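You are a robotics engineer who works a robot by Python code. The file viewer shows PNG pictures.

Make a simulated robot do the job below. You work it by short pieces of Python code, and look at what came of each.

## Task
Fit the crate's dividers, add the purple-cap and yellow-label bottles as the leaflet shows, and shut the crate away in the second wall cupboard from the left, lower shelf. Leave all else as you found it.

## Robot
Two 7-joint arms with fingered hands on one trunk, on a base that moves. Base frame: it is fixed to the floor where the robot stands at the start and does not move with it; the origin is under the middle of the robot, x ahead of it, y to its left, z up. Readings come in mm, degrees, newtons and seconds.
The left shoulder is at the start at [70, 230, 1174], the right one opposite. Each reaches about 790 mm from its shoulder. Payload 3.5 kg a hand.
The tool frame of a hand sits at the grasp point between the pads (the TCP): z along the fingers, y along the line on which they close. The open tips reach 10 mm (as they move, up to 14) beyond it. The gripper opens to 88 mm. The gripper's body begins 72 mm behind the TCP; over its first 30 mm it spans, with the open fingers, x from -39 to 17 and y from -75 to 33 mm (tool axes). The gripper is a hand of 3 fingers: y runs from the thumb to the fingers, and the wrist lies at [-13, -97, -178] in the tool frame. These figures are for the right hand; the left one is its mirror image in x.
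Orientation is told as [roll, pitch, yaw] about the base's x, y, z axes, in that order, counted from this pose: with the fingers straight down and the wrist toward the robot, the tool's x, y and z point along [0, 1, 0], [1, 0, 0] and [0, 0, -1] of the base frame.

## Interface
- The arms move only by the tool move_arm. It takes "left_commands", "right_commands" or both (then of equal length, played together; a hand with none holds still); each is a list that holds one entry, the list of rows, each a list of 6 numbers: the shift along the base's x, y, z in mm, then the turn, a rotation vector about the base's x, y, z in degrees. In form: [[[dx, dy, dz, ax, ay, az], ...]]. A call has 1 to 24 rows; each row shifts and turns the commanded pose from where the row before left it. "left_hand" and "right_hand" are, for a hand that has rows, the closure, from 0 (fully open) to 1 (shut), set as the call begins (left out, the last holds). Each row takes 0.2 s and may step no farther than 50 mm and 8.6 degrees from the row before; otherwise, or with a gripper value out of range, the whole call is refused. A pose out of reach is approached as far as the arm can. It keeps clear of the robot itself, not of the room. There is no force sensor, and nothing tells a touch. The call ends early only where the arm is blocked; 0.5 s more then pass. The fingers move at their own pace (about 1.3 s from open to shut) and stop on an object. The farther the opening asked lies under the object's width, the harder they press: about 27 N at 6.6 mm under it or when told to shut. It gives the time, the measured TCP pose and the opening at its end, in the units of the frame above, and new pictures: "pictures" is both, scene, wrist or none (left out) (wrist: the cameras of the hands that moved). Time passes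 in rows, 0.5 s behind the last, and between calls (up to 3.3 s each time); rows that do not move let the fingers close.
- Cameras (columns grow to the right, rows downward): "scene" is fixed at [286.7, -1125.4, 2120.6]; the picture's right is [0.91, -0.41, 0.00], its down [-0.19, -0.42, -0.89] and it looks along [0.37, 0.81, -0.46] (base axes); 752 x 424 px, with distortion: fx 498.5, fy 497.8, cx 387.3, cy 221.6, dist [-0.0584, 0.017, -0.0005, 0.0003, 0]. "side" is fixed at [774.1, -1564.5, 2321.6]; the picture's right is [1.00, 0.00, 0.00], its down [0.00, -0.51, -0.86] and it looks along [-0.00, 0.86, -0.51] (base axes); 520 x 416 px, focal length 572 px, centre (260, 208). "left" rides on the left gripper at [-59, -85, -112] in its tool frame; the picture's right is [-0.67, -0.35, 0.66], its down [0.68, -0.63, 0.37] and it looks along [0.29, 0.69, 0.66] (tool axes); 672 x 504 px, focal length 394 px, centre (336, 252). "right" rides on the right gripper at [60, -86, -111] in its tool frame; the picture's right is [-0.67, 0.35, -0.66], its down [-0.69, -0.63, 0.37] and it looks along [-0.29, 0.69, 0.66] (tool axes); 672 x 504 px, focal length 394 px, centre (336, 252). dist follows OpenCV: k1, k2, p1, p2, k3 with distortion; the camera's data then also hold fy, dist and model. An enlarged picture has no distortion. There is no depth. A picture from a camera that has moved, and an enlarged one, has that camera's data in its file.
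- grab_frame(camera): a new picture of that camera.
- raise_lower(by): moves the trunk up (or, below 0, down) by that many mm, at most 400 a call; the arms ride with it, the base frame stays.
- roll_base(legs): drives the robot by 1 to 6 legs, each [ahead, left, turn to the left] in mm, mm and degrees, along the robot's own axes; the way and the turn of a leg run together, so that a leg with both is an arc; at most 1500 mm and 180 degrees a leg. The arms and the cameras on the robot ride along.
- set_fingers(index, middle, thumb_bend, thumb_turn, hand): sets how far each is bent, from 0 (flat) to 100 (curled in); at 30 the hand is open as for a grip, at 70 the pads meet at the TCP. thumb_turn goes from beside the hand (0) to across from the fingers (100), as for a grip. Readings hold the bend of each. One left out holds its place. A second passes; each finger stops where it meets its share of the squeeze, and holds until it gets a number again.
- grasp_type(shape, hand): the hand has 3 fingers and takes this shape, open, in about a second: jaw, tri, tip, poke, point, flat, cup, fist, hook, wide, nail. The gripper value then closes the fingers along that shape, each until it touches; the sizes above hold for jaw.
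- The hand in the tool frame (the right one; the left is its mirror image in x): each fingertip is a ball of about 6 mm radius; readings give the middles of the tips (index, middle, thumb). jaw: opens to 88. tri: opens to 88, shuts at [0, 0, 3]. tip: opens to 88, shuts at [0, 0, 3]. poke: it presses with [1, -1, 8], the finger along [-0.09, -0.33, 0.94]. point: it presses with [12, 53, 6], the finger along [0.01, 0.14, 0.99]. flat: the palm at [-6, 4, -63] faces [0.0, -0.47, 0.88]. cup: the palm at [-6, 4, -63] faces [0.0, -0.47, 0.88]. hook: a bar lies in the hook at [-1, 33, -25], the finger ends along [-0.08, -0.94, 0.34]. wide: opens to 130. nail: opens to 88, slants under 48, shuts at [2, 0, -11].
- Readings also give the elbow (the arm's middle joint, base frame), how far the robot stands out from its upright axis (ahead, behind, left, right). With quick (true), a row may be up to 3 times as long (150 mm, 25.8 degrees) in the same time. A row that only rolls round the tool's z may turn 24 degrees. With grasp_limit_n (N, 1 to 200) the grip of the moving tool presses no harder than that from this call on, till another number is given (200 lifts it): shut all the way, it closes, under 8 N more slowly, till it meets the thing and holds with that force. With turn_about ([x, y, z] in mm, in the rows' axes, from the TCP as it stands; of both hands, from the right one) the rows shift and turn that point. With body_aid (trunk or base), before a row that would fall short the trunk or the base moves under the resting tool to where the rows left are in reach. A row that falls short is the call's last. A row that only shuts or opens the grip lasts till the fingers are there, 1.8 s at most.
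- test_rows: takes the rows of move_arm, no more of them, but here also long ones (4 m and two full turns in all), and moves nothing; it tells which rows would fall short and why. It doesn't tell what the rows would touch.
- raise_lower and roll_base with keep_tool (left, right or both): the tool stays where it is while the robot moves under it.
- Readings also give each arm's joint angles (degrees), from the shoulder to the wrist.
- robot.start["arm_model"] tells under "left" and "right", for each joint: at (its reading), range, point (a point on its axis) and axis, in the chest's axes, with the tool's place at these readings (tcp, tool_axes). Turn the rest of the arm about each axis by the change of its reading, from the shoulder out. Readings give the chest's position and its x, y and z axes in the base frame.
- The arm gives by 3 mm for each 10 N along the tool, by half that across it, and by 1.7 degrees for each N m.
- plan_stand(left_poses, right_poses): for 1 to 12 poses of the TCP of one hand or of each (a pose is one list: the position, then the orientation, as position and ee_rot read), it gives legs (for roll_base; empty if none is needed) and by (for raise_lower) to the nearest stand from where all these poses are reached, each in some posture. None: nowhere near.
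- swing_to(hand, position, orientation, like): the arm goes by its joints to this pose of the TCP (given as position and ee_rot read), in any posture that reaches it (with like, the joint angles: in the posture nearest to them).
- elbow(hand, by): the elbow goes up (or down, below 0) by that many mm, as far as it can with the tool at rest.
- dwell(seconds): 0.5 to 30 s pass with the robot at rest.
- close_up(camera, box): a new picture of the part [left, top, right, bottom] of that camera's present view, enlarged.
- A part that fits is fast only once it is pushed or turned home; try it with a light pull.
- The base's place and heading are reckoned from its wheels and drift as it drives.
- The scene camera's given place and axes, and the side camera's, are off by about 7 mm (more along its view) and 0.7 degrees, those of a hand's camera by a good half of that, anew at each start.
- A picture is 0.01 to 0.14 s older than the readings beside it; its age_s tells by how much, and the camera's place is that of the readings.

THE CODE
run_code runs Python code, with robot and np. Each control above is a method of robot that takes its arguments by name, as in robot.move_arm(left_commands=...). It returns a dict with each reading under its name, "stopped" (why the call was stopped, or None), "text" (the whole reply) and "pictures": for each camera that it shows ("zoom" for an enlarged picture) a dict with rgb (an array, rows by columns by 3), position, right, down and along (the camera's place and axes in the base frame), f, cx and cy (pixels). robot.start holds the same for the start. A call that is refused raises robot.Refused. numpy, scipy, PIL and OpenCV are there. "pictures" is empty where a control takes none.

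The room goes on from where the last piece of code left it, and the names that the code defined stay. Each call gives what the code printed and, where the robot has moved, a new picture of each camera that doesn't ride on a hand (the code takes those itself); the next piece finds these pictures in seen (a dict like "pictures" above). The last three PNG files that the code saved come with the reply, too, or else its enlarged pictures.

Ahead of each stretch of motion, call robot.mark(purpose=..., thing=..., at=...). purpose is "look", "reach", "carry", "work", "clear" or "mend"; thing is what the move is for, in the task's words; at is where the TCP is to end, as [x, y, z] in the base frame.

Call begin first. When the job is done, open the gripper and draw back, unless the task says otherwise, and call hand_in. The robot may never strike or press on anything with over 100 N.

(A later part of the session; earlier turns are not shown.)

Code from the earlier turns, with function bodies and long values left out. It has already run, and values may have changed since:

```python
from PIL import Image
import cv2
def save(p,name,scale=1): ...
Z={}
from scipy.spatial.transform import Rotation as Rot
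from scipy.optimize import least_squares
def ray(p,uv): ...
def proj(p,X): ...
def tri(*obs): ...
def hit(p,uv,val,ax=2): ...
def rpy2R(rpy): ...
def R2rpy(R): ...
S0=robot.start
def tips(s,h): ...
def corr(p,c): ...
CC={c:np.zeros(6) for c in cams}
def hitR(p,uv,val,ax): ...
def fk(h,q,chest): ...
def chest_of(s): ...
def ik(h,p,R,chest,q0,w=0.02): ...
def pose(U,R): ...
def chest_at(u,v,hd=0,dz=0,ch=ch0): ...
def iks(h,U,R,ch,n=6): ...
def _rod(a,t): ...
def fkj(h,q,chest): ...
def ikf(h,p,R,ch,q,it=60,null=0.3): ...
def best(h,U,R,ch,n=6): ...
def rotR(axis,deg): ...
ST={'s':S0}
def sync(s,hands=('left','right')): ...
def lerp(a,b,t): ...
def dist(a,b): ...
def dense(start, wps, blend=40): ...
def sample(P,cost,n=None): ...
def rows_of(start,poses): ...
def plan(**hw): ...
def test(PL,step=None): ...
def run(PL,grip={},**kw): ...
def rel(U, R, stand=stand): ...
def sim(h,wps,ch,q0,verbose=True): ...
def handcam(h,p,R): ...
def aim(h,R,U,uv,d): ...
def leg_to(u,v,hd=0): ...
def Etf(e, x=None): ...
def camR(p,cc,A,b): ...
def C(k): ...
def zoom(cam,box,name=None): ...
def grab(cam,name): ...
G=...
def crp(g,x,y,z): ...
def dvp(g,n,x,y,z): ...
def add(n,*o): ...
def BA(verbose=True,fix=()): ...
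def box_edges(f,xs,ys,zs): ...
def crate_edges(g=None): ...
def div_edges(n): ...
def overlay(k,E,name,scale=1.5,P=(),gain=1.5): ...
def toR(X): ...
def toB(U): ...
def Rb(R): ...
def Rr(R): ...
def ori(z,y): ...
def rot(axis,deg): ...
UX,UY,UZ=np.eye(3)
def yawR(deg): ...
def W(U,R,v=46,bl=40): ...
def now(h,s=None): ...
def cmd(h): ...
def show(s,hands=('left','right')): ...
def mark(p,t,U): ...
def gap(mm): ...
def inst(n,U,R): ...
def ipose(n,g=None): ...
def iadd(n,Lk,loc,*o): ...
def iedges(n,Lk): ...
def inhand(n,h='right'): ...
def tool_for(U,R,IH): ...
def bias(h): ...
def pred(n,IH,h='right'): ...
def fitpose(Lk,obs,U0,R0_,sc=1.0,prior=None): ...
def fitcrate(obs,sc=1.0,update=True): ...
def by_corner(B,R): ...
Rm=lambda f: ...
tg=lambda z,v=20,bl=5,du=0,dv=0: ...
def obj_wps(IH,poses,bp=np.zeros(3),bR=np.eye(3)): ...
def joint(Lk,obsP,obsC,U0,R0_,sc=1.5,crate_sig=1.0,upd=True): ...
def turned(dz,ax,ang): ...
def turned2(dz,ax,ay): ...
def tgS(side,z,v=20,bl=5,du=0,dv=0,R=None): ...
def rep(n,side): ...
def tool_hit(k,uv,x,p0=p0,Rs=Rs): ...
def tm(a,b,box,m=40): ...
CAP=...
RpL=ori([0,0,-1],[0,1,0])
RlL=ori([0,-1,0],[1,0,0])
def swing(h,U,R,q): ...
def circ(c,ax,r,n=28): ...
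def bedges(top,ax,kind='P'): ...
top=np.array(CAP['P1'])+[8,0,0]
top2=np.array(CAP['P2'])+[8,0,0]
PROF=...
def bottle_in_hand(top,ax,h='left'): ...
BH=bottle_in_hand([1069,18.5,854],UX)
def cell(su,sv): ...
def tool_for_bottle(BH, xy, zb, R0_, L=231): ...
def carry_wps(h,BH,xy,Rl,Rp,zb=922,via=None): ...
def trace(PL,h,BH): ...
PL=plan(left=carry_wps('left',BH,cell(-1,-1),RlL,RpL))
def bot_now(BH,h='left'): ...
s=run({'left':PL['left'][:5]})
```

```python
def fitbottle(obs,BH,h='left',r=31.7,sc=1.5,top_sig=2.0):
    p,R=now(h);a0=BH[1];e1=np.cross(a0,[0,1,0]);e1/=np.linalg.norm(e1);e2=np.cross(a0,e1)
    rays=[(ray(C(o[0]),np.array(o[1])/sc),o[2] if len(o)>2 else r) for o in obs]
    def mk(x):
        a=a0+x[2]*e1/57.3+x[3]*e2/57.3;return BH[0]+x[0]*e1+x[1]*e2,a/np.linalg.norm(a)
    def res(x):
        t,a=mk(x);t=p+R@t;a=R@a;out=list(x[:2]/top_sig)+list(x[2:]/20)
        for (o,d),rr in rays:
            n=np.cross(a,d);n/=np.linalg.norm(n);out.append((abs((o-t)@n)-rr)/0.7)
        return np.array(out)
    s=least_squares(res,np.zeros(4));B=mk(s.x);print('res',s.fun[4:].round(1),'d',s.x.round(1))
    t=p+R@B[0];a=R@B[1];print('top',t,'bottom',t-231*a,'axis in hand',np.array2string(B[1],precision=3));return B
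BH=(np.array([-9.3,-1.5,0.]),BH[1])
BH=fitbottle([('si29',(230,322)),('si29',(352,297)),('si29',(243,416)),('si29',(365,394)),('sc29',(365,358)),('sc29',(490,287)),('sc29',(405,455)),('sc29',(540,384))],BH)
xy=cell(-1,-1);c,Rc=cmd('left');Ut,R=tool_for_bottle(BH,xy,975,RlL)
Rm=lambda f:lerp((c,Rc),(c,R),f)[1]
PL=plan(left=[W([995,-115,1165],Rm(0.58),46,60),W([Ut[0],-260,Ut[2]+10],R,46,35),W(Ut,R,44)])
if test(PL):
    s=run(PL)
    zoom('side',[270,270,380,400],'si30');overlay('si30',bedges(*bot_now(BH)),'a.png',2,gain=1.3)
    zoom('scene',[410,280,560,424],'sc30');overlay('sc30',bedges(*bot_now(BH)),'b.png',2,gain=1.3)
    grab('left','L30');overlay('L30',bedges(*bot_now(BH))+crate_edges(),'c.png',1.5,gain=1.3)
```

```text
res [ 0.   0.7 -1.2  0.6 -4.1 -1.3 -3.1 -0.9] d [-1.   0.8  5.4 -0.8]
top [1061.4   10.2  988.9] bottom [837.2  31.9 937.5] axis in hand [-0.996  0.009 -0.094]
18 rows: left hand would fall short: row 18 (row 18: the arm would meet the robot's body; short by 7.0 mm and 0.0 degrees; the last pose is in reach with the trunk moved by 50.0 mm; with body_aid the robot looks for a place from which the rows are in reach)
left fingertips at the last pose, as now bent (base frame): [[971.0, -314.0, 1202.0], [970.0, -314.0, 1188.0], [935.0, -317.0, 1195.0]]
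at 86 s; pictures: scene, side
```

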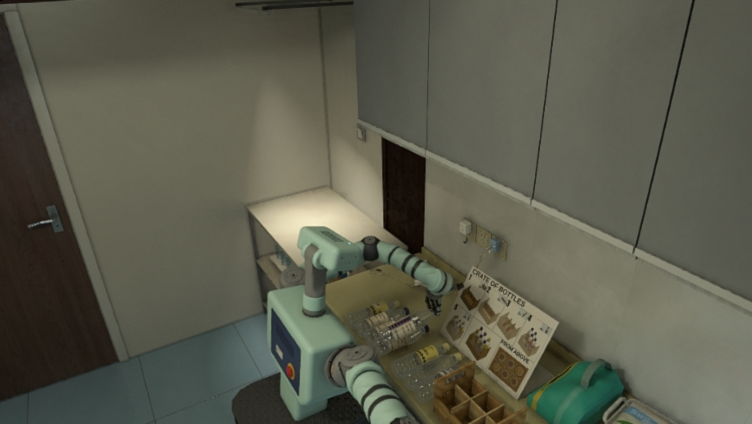

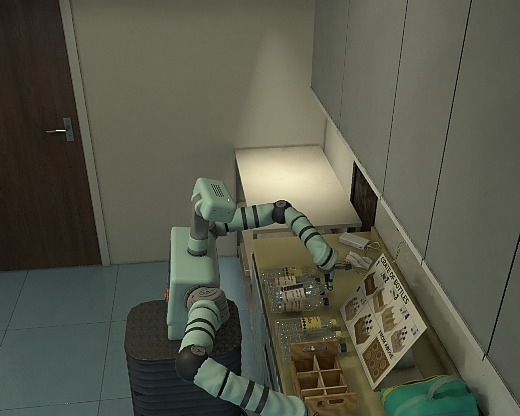

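```python
for yw in (-10,-20):
    Ut,R=tool_for_bottle(BH,xy,975,rot(UZ,yw)@RlL);Ud,_=tool_for_bottle(BH,xy,827,R)
    PL=plan(left=[W([1000,-115,1165],Rm(0.58),46,60),W([Ut[0]+10,-260,Ut[2]+10],R,46,35),W(Ut,R,44,1),W(Ud,R,44)]);print(yw,end=' ');test(PL)
```

```text
-10 22 rows: left hand would fall short: row 8, 9, 10, 11, 12, 13, 14, 15, 16 (row 8: joint 6, 7 at its end (1 is at the shoulder); short by 7.0 mm and 2.0 degrees; another posture of the arm reaches the last pose; with body_aid the robot looks for a place from which the rows are in reach)
left fingertips at the last pose, as now bent (base frame): [[971.0, -318.0, 1054.0], [970.0, -317.0, 1040.0], [935.0, -314.0, 1048.0]]
-20 23 rows: left hand would fall short: row 8, 9, 10, 11, 12, 13, 14, 15, 16, 17, 18, 19, 20, 21, 22, 23 (row 8: joint 6, 7 at its end (1 is at the shoulder); short by 9.0 mm and 3.0 degrees; another posture of the arm reaches the last pose; with body_aid the robot looks for a place from which the rows are in reach)
left fingertips at the last pose, as now bent (base frame): [[970.0, -321.0, 1053.0], [969.0, -320.0, 1039.0], [935.0, -311.0, 1047.0]]
at 86 s; pictures: scene, side
```

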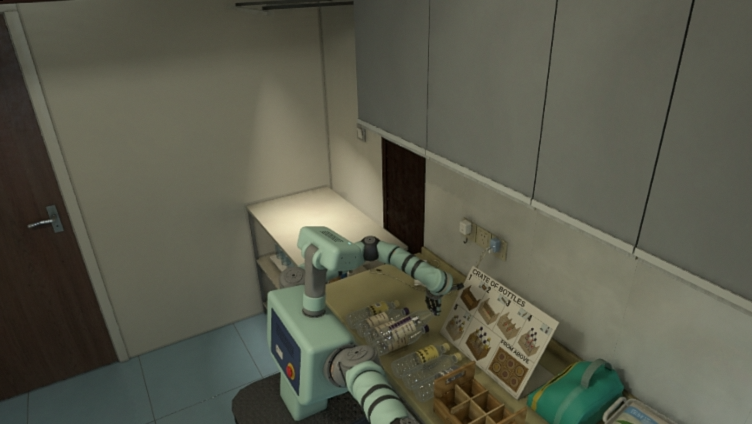

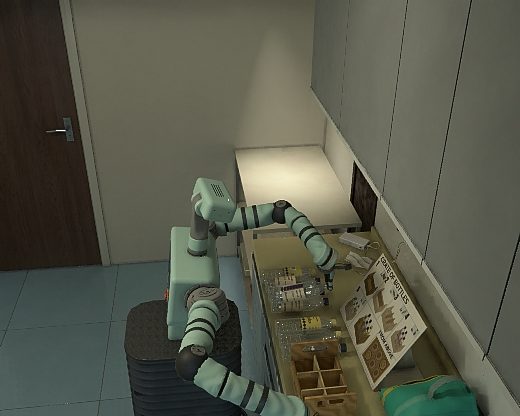

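```python
_,R00=tool_for_bottle(BH,xy,975,RlL);_,R10=tool_for_bottle(BH,xy,975,rot(UZ,10)@RlL)
for yw,Rv in ((-12,R00),(-12,R10),(0,R10),(10,R10)):
    Ut,R=tool_for_bottle(BH,xy,975,rot(UZ,yw)@RlL);Ud,_=tool_for_bottle(BH,xy,827,R)
    PL=plan(left=[W([1000,-115,1165],lerp((c,Rc),(c,Rv),.58)[1],46,60),W([Ut[0]+15,-260,Ut[2]+10],Rv,46,35),W(Ut,R,44,1),W(Ud,R,44)]);print(yw,end=' ');test(PL)
```

```text
-12 22 rows: every row is in reach
left fingertips at the last pose, as now bent (base frame): [[971.0, -318.0, 1054.0], [970.0, -318.0, 1040.0], [935.0, -314.0, 1047.0]]
-12 21 rows: every row is in reach
left fingertips at the last pose, as now bent (base frame): [[971.0, -319.0, 1054.0], [970.0, -318.0, 1040.0], [935.0, -314.0, 1047.0]]
0 21 rows: left hand would fall short: row 17 (row 17: the arm would meet the robot's body; short by 11.0 mm and 1.0 degrees; another posture of the arm reaches the last pose; with body_aid the robot looks for a place from which the rows are in reach)
left fingertips at the last pose, as now bent (base frame): [[971.0, -314.0, 1054.0], [970.0, -314.0, 1039.0], [935.0, -318.0, 1047.0]]
10 21 rows: left hand would fall short: row 17 (row 17: the arm would meet the robot's body; short by 32.0 mm and 0.0 degrees; no clear posture reaches the last pose from here; it does with the base -71.0 mm ahead and -71.0 to the left; it does with the tool turned by [0.0, 1.0, -15.0] degrees about the base axes; with body_aid the robot looks for a place from which the rows are in reach)
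left fingertips at the last pose, as now bent (base frame): [[971.0, -311.0, 1054.0], [970.0, -311.0, 1040.0], [936.0, -320.0, 1047.0]]
at 86 s; pictures: scene, side
```

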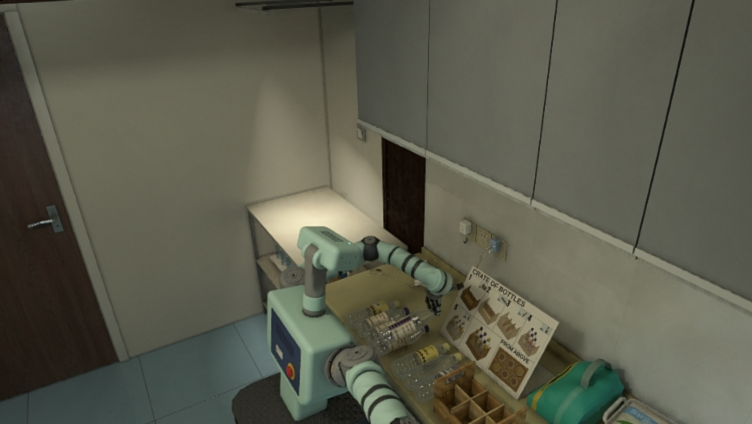

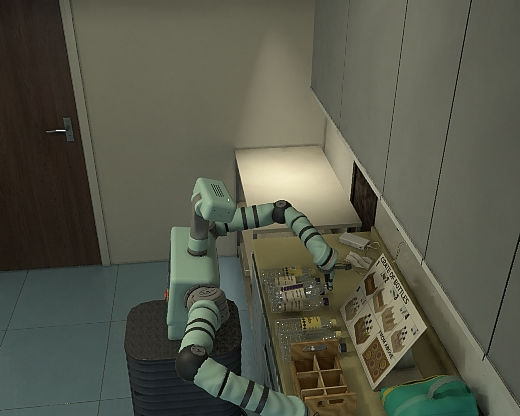

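```python
Rv=R10;Ut,R=tool_for_bottle(BH,xy,972,rot(UZ,-12)@RlL)
PL=plan(left=[W([1000,-115,1165],lerp((c,Rc),(c,Rv),.58)[1],46,60),W([Ut[0]+15,-260,Ut[2]+14],Rv,46,35),W(Ut,R,44)])
def look_bottle(tag,h='left',kind='P',sb=[275,275,375,416],cb=[420,270,560,424]):
    zoom('side',sb,'si'+tag);overlay('si'+tag,bedges(*bot_now(BH,h),kind),'a.png',2,gain=1.3)
    zoom('scene',cb,'sc'+tag);overlay('sc'+tag,bedges(*bot_now(BH,h),kind),'b.png',2,gain=1.3)
    grab(h,'H'+tag);overlay('H'+tag,bedges(*bot_now(BH,h),kind)+crate_edges(),'c.png',1.5,gain=1.3)
if test(PL):
    s=run(PL);look_bottle('30')
```

```text
18 rows: every row is in reach
left fingertips at the last pose, as now bent (base frame): [[971.0, -319.0, 1199.0], [970.0, -318.0, 1184.0], [935.0, -314.0, 1192.0]]
left at [ 907.1 -435.4 1192.2] z [-0.208 -0.973 -0.096] y [ 0.978 -0.21   0.01 ] gap 22.1 err [ 0.1 -0.5 -1.7] [ 0.1 -0.1 -0.1] 
   q [120.1, 0.9, -82.4, 73.7, 18.2, -35.4, -161.2] elbow [ 842.5   45.7 1241. ] tips [[-5.0, 16.6, 2.8], [9.2, 15.3, 3.7], [-1.3, -18.7, 3.3]] bend [60.0, 61.0, 59.0, 100.0]
at 90 s; pictures: scene, side, a.png, b.png, c.png
```

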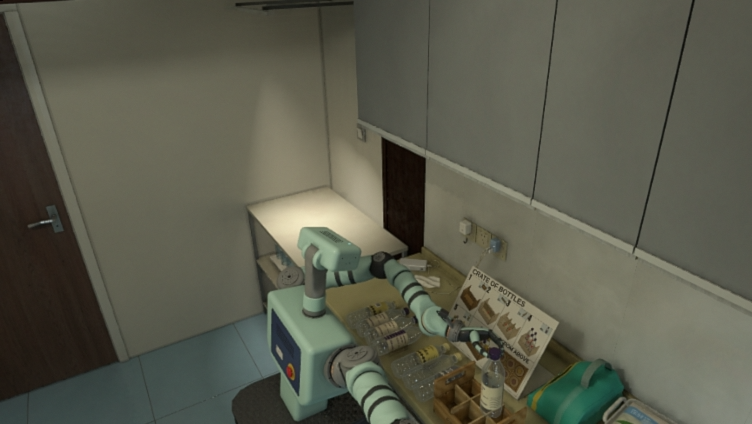

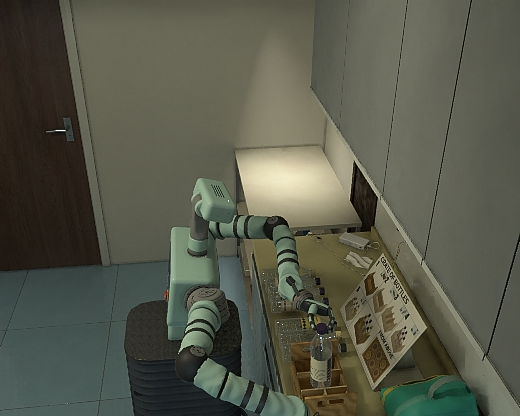

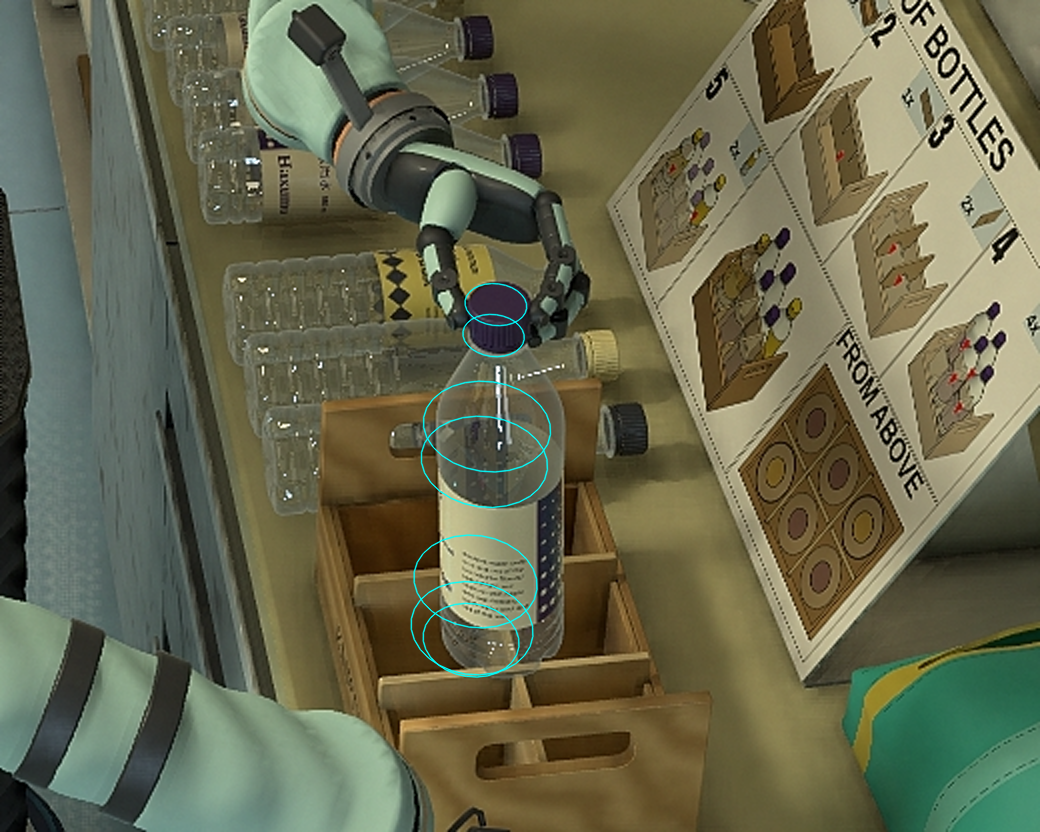

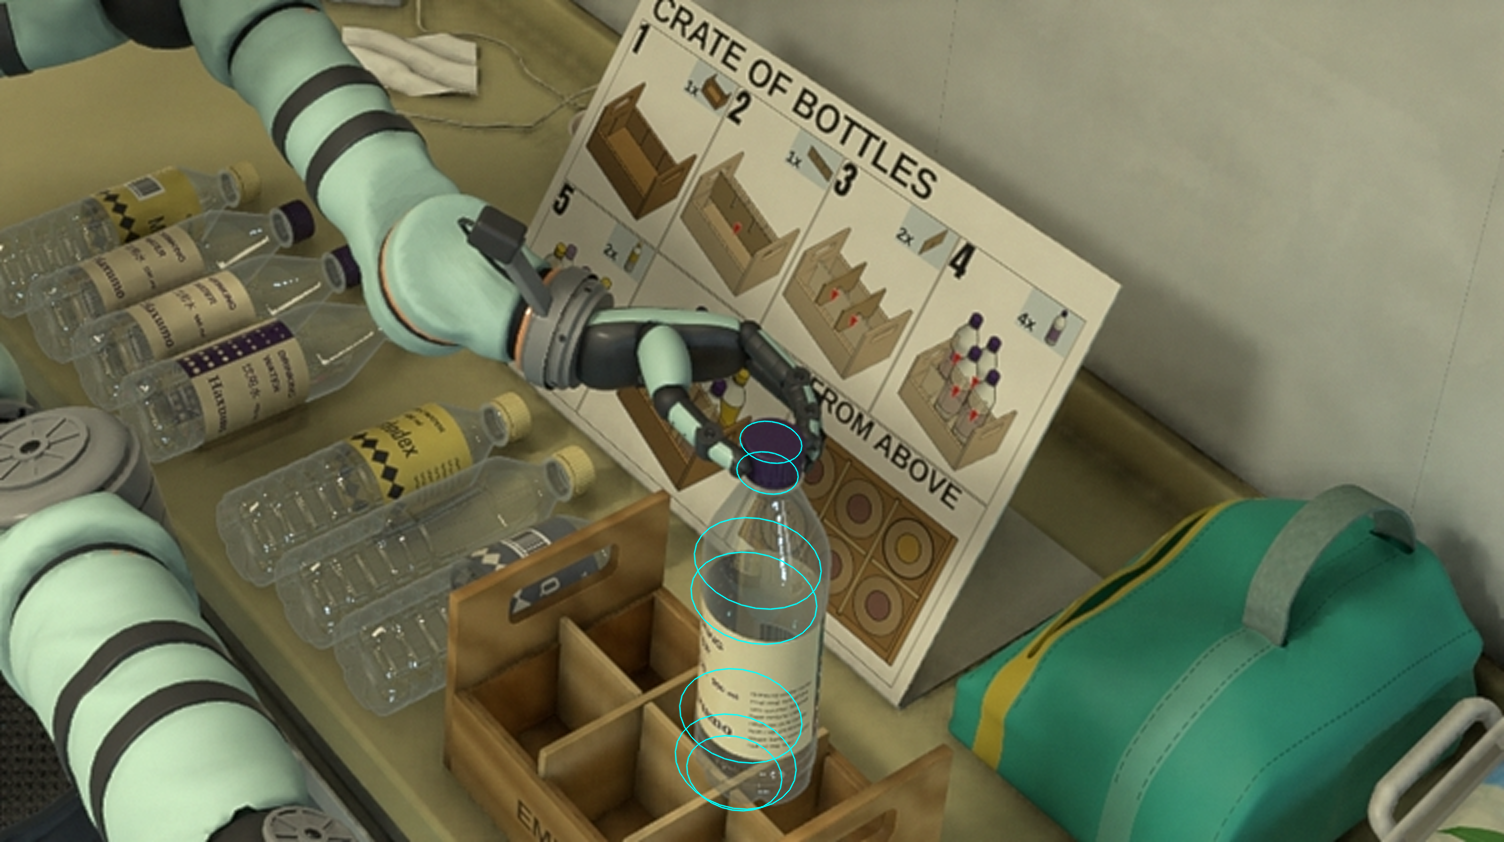

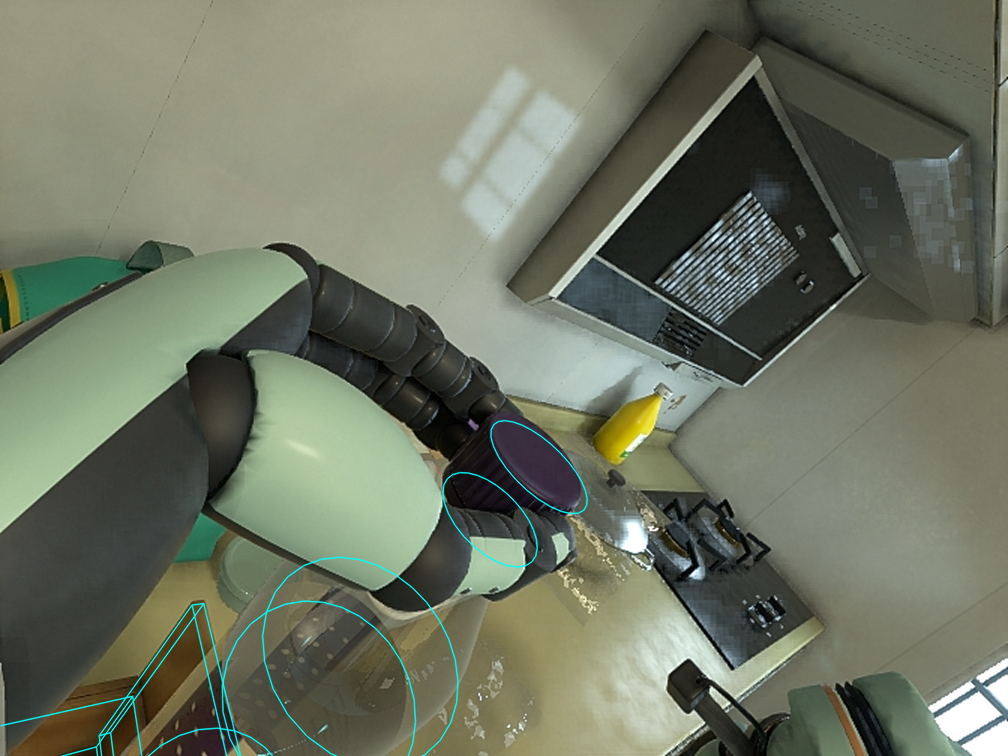

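```python
def zoom_at(cam,U,half,name):
    k='_full_'+cam
    if cam in('scene','side'): c=camR(S0['pictures'][cam],CC[cam],*Etf(0))
    else: grab(cam,k);c=C(k)
    u,v=proj(c,U)[0];Hh,Ww=S0['pictures'][cam]['rgb'].shape[:2];a=Ww/Hh
    l=np.clip(u-half*a,0,Ww-2*half*a);t=np.clip(v-half,0,Hh-2*half)
    return zoom(cam,[l,t,l+2*half*a,t+2*half],name)
def strip(k,B,name,h='left',d0=60,d1=240,kind='P'):
    # the picture straightened along the expected axis: columns are mm across the bottle, rows mm down from the cap
    c=C(k);t,a=bot_now(B,h);ds=np.arange(d0,d1,0.5);xs=np.arange(-55,55,0.25);M=[]
    for d in ds:
        P=t-a*d;n=np.cross(P-c['position'],a);n/=np.linalg.norm(n);M.append(proj(c,P+xs[:,None]*n))
    M=np.array(M,np.float32)-0.5;im=cv2.remap(Z[k]['rgb'],M[...,0],M[...,1],cv2.INTER_CUBIC)
    return im,ds,xs
def sil_img(keys,B,name,h='left',r=31.7):
    ims=[]
    for k in keys:
        im,ds,xs=strip(k,B,name,h);im=np.clip(im*1.4,0,255).astype(np.uint8);im=cv2.resize(im,None,fx=1,fy=2)
        for x in(-r,r):
            col=int(round((x+55)*4))
            for y in range(0,im.shape[0],80): im[y:y+10,col]=(0,255,255)
        ims.append(im);ims.append(np.zeros((im.shape[0],60,3),np.uint8))
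    Image.fromarray(np.hstack(ims)).save(name)
t,a=bot_now(BH)
zoom_at('side',t-a*135,40,'si30b');zoom_at('scene',t-a*135,42,'sc30b')
BH=fitbottle([('si30',(441,500)),('si30',(443,590)),('si30',(564,500)),('si30',(562,595)),('sc30',(699,635)),('sc30',(695,725)),('sc30',(823,635)),('sc30',(817,735))],BH,sc=2)
sil_img(['si30b','sc30b'],BH,'a.png')
```

```text
res [-1.4 -1.  -0.2 -1.8 -0.   0.1 -0.6  0.6] d [ 0.8 -1.3 -1.9  3.9]
top [ 905.8 -436.3 1201.3] bottom [ 923.2 -431.7  971. ] axis in hand [-0.996 -0.059 -0.061]
at 90 s; pictures: a.png
```

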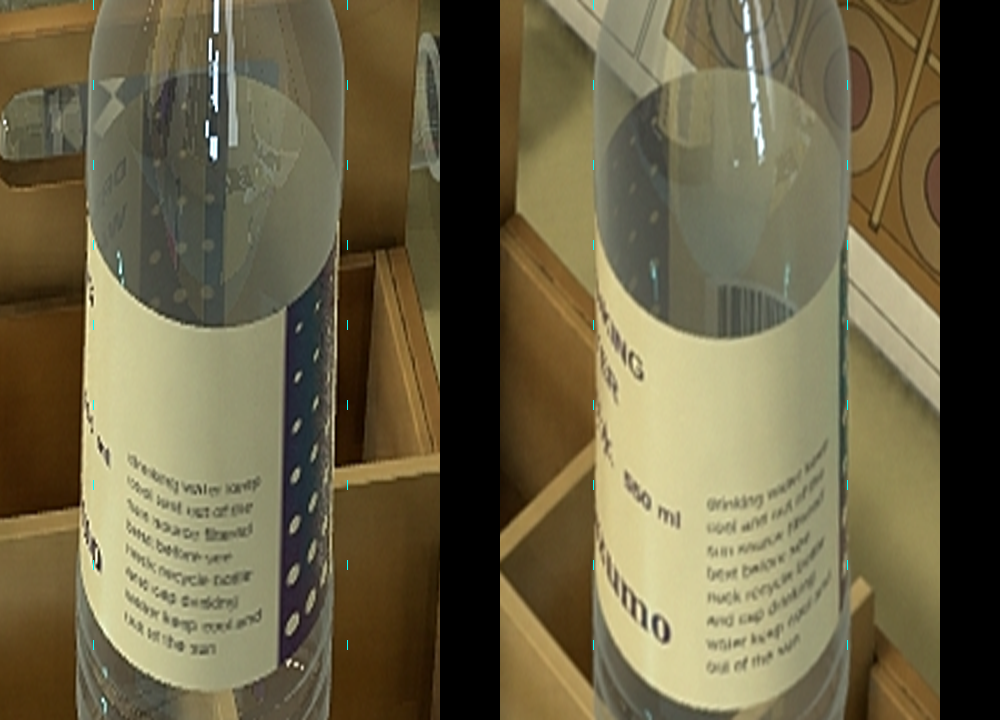

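```python
def auto_sil(k,B,h,r=31.7,dr=(95,205),rng_=14):
    im,ds,xs=strip(k,B,None,h,dr[0],dr[1]);g=cv2.GaussianBlur(im.astype(np.float32),(0,0),1.5)
    gx=np.linalg.norm(g[:,2:]-g[:,:-2],axis=2);gx=np.minimum(np.pad(gx,((0,0),(1,1))),12)
    rows=np.arange(len(ds));f=(ds-ds[0])/(ds[-1]-ds[0]);best_=(-1,)
    for a in np.arange(-rng_*.6,rng_*.6,0.25):
        for sl in np.arange(-rng_*.5,rng_*.5,0.25):
            cx=(a+sl*f+55)*4;i1=np.round(cx-r*4).astype(int);i2=np.round(cx+r*4).astype(int)
            if i1.min()<0 or i2.max()>=gx.shape[1]: continue
            sc=gx[rows,i1].mean()+gx[rows,i2].mean()
            if sc>best_[0]: best_=(sc,a,a+sl)
    c=C(k);t,ax=bot_now(B,h);o=[]
    for d,off in((ds[0],best_[1]),(ds[-1],best_[2])):
        P=t-ax*d;n=np.cross(P-c['position'],ax);n/=np.linalg.norm(n)
        for s_ in(-1,1): o.append((k,tuple(proj(c,P+(off+s_*r)*n)[0]),r))
    print(k,np.round(best_,1));return o
def measure(tag,B,h='left',r=31.7,dr=(95,205),rng_=14):
    t,a=bot_now(B,h)
    zoom_at('side',t-a*135,42,'si'+tag);zoom_at('scene',t-a*135,44,'sc'+tag)
    B2=fitbottle(auto_sil('si'+tag,B,h,r,dr,rng_)+auto_sil('sc'+tag,B,h,r,dr,rng_),B,h,r,sc=1,top_sig=0.8)
    sil_img(['si'+tag,'sc'+tag],B2,'a.png',h,r);return B2
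BH=measure('31',BH);print(cell(-1,-1))
```

```text
si31 [24.  -1.2 -3.9]
sc31 [21.3  0.6 -0.2]
res [-0.5  0.2 -0.  -0.4 -0.5  0.2 -0.2 -0.5] d [-0.2 -0.6  1.6 -1.3]
top [ 906.4 -436.6 1201.4] bottom [ 917.5 -437.3  970.6] axis in hand [-0.995 -0.037 -0.089]
[ 904.2 -436.2]
at 90 s; pictures: a.png
```

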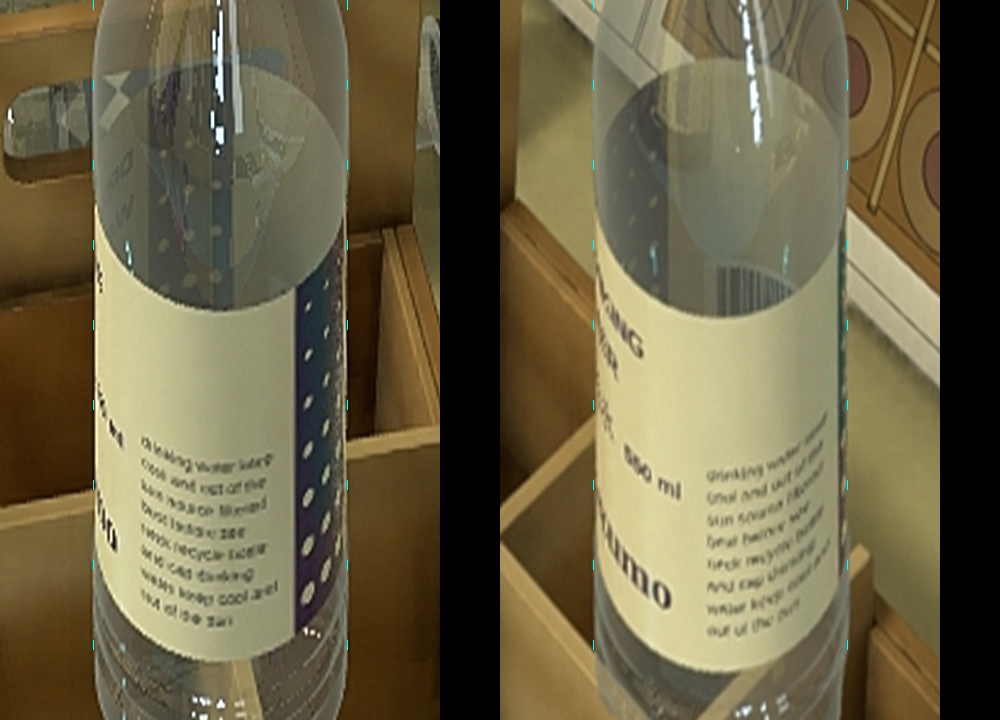

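```python
def to_cell(h,B,xy,zs,vs,usebias=True):
    bp,bR=bias(h)
    if not usebias: bp,bR=np.zeros(3),np.eye(3)
    R0_=now(h)[1];w=[]
    for z,v in zip(zs,vs):
        U,R=tool_for_bottle(B,xy,z,R0_);w.append(W(U+bp,bR@R,v,8))
    return plan(**{h:w})
PL=to_cell('left',BH,xy,[960,914],[22,22])
if test(PL):
    s=run(PL);BH=measure('32',BH);print(xy)
    overlay('si32',bedges(*bot_now(BH)),'b.png',1.5,gain=1.3);overlay('sc32',bedges(*bot_now(BH)),'c.png',1.5,gain=1.3)
```

```text
4 rows: every row is in reach
left fingertips at the last pose, as now bent (base frame): [[970.0, -318.0, 1140.0], [967.0, -318.0, 1127.0], [933.0, -314.0, 1139.0]]
left at [ 905.6 -435.1 1136.9] z [-0.21  -0.974 -0.085] y [ 0.977 -0.208 -0.038] gap 21.2 err [ 1.2 -0.7 -0.6] [-0.1 -0.   0. ] 
   q [115.6, -1.8, -87.1, 73.9, 10.1, -37.2, -151.2] elbow [ 846.8   44.2 1213.8] tips [[-4.2, 16.0, 2.8], [9.2, 15.3, 3.7], [-0.5, -20.2, 3.6]] bend [60.0, 61.0, 59.0, 100.0]
si32 [23.8  1.3  3.8]
sc32 [20.5  0.8  2.8]
res [ 0.2 -0.2 -0.1  0.1  0.3 -0.2 -0.   0.2] d [ 0.2  0.4 -0.1  1.2]
top [ 905.  -436.1 1146.1] bottom [ 909.4 -437.1  915.1] axis in hand [-0.995 -0.058 -0.086]
[ 904.2 -436.2]
at 91 s; pictures: scene, side, a.png, b.png, c.png
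```

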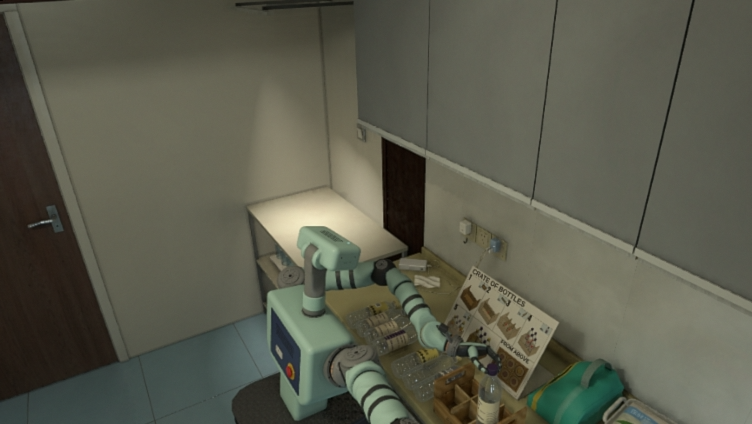

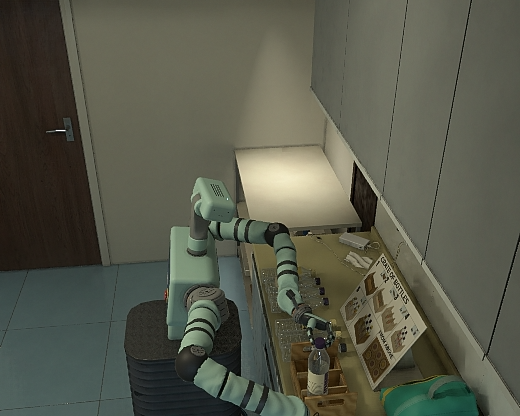

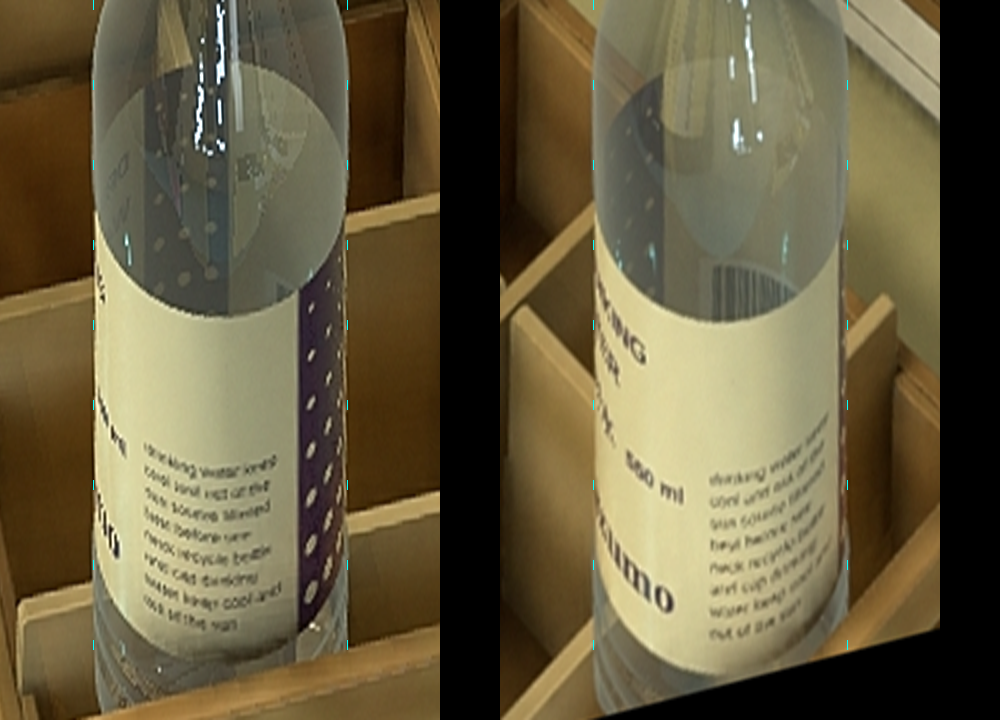

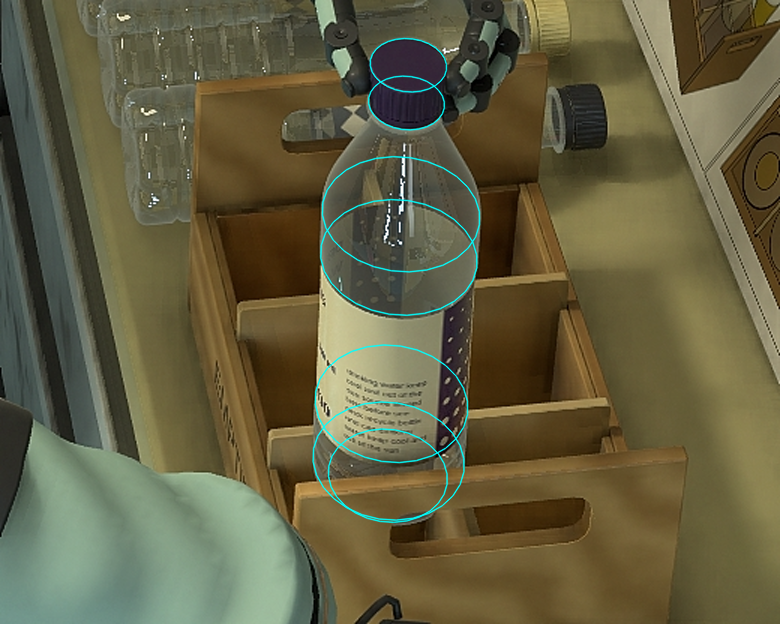

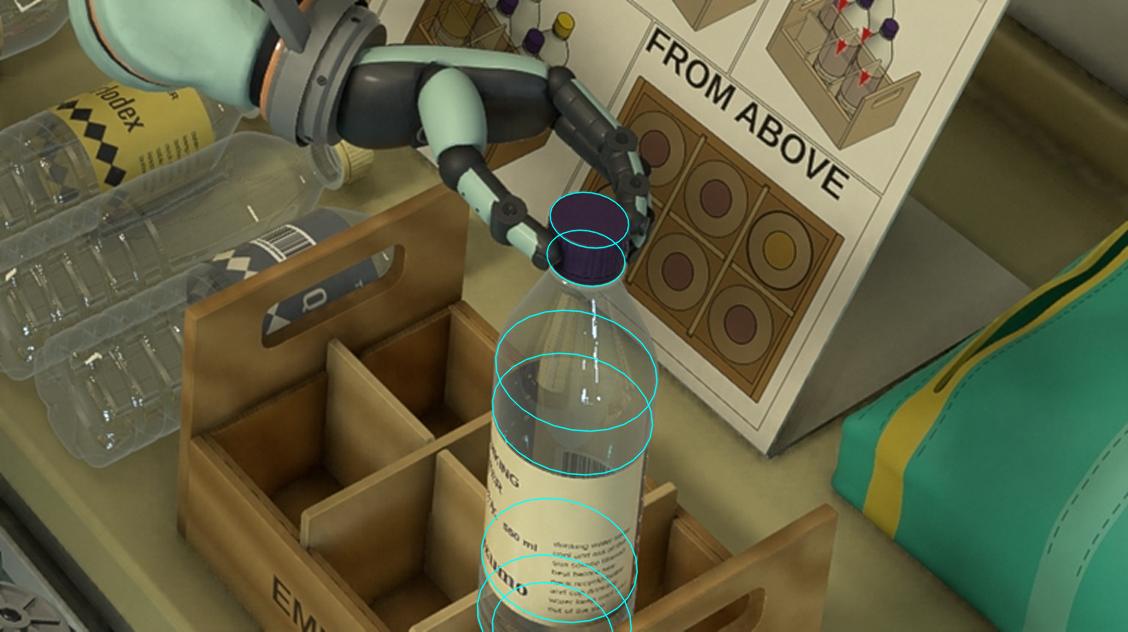

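```python
PL=to_cell('left',BH,xy+[-0.5,0],[909,890,828],[7,10,18])
if test(PL):
    s=run(PL)
    t,a=bot_now(BH);print(t,t-231*a)
    zoom_at('side',t-a*115,42,'si33');zoom_at('scene',t-a*100,44,'sc33')
    overlay('si33',bedges(*bot_now(BH)),'b.png',1.5,gain=1.3);overlay('sc33',bedges(*bot_now(BH)),'c.png',1.5,gain=1.3)
    grab('left','L33');overlay('L33',[],'a.png',1.5,gain=1.2)
```

```text
8 rows: every row is in reach
left fingertips at the last pose, as now bent (base frame): [[967.0, -319.0, 1053.0], [966.0, -318.0, 1040.0], [930.0, -315.0, 1051.0]]
left at [ 903.8 -436.1 1050. ] z [-0.214 -0.973 -0.087] y [ 0.976 -0.209 -0.058] gap 21.3 err [ 0.8 -1.7 -0.4] [-0.  -0.1 -0.1] 
   q [105.4, -7.2, -92.3, 69.7, -3.3, -38.7, -143.3] elbow [ 846.9   32.4 1155. ] tips [[-4.5, 16.7, 3.4], [9.2, 15.3, 3.7], [1.0, -19.2, 2.1]] bend [60.0, 61.0, 59.0, 100.0]
[ 903.3 -437.2 1059.2] [ 903.4 -436.9  828.2]
at 93 s; pictures: scene, side, b.png, c.png, a.png
```

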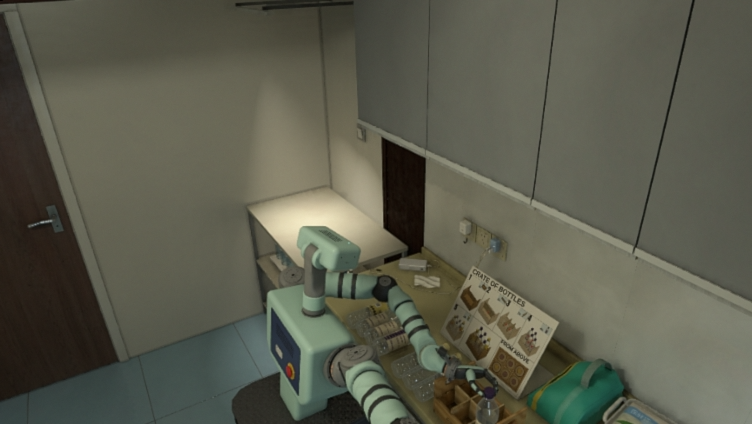

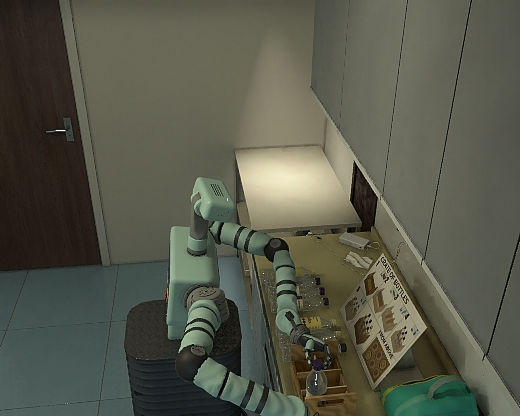

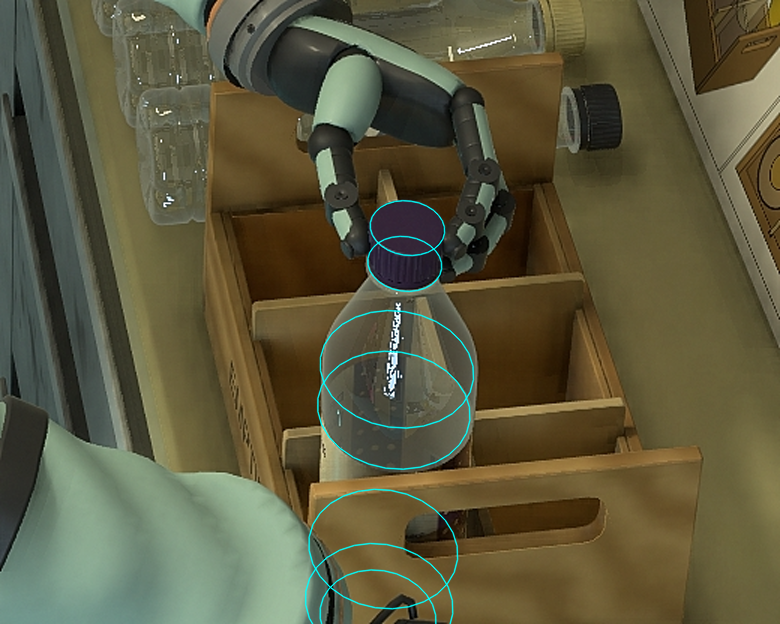

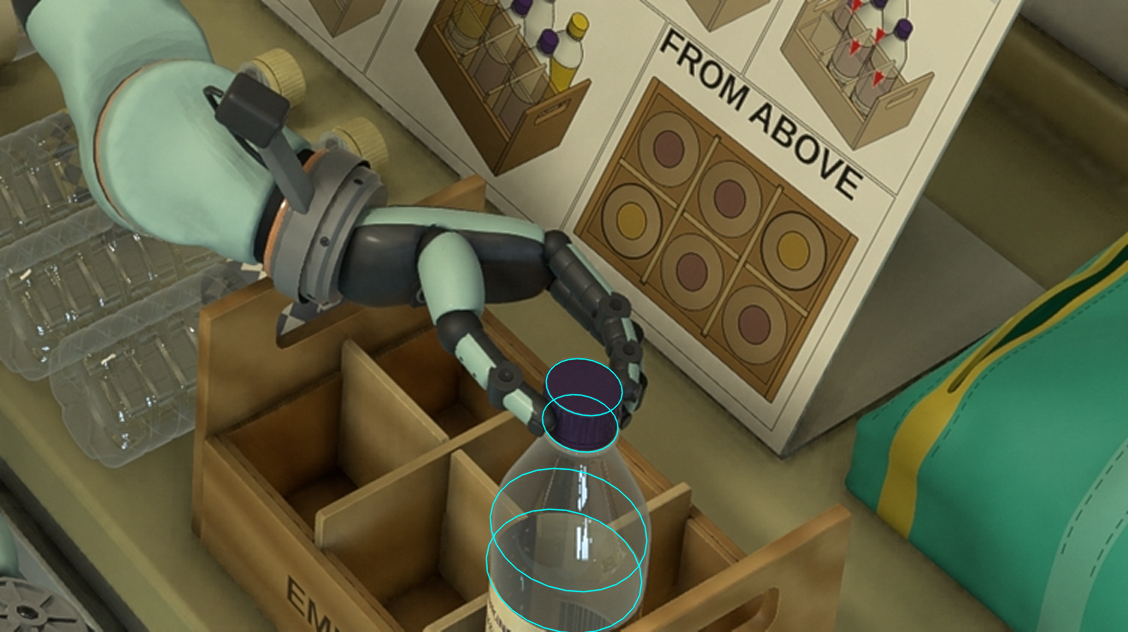

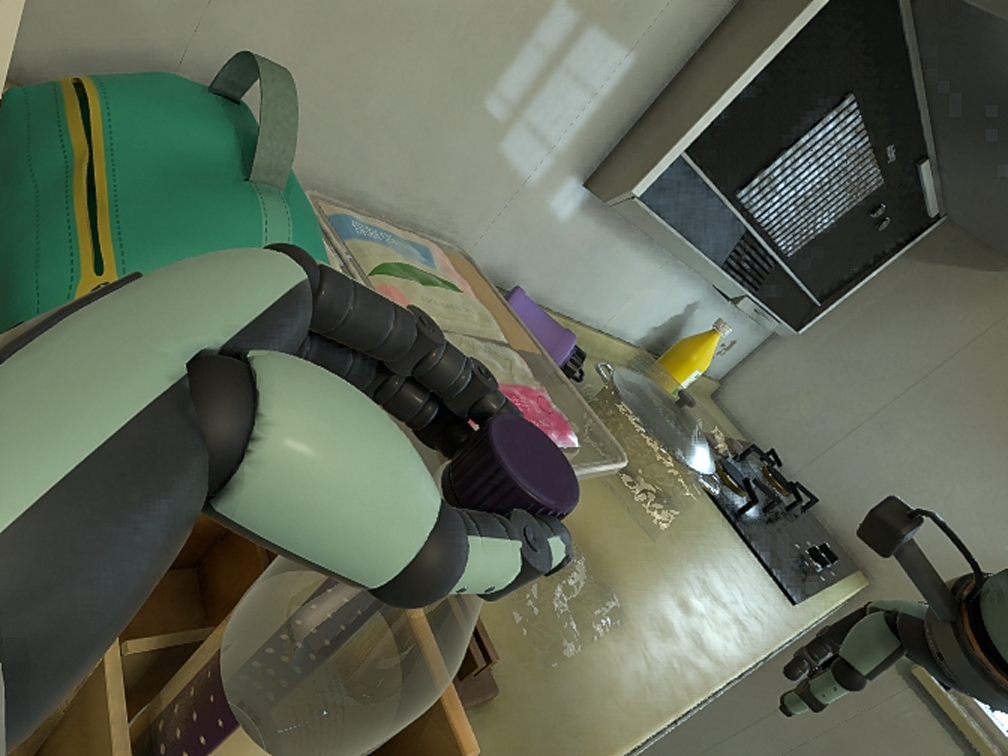

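```python
def release_and_go(name,thing,Rp,h='left',dn=(0,0,40)):
    c,Rc=cmd(h);U=np.array(CAP[name])+[1,0.3,0]
    mark('clear',thing,c-Rc[:,2]*50)
    s=robot.move_arm(**{h+'_commands':[[[0]*6]],h+'_hand':gap(47)});ST['s']=s;show(s,[h])
    Rv=rot(UZ,10)@RlL
    w=[W(c-Rc[:,2]*45+[0,0,8],Rc,26,15)]
    if c[1]<-340: w.append(W([max(c[0],925)+10,-255,1105],lerp((c,Rc),(c,Rv),0.8)[1],46,50))
    w+=[W([1005,0.45*U[1]-95,1085],lerp((c,Rp),(c,Rv),.55)[1],48,60),W(U+[-3,0,115],Rp,46,40),W(U+dn,Rp,28)]
    PL=plan(**{h:w})
    if test(PL):
        mark('reach',thing,U);return run(PL)
s=release_and_go('P2','purple-cap bottle',RpL)
if s:
    top=np.array(CAP['P2'])+[8.5,0,0]
    zoom('left',[280,230,480,430],'l34');overlay('l34',bedges(top,UX),'a.png',1.5,gain=1.6)
    zoom_at('scene',top,25,'sc34');overlay('sc34',bedges(top,UX),'b.png',1.2,gain=1.4)
    zoom('side',[285,345,365,416],'si34');overlay('si34',crate_edges(),'c.png',1.5,gain=1.3)
```

```text
left at [ 903.9 -436.2 1050.2] z [-0.214 -0.973 -0.087] y [ 0.976 -0.209 -0.058] gap 48.2 err [ 0.9 -1.7 -0.2] [-0.  -0.1 -0.1] 
   q [105.5, -7.2, -92.3, 69.7, -3.3, -38.7, -143.3] elbow [ 846.9   32.4 1155. ] tips [[-5.1, 29.3, 4.5], [9.3, 29.3, 2.4], [0.6, -30.3, 2.9]] bend [49.0, 49.0, 47.0, 100.0]
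23 rows: every row is in reach
left fingertips at the last pose, as now bent (base frame): [[1044.0, 250.0, 890.0], [1030.0, 248.0, 891.0], [1047.0, 191.0, 891.0]]
left at [1062.6   84.3  895.2] z [ 0.    -0.002 -1.   ] y [-0.002  1.    -0.002] gap 48.2 err [-2.   1.   0.6] [-0.1 -0.   0.1] 
   q [99.7, 27.2, -99.0, 71.3, 129.6, -124.8, -163.2] elbow [ 894.4  206.6 1179.7] tips [[-5.1, 29.3, 4.5], [9.3, 29.3, 2.4], [0.6, -30.3, 2.9]] bend [49.0, 49.0, 47.0, 100.0]
at 100 s; pictures: scene, side, a.png, b.png, c.png
```

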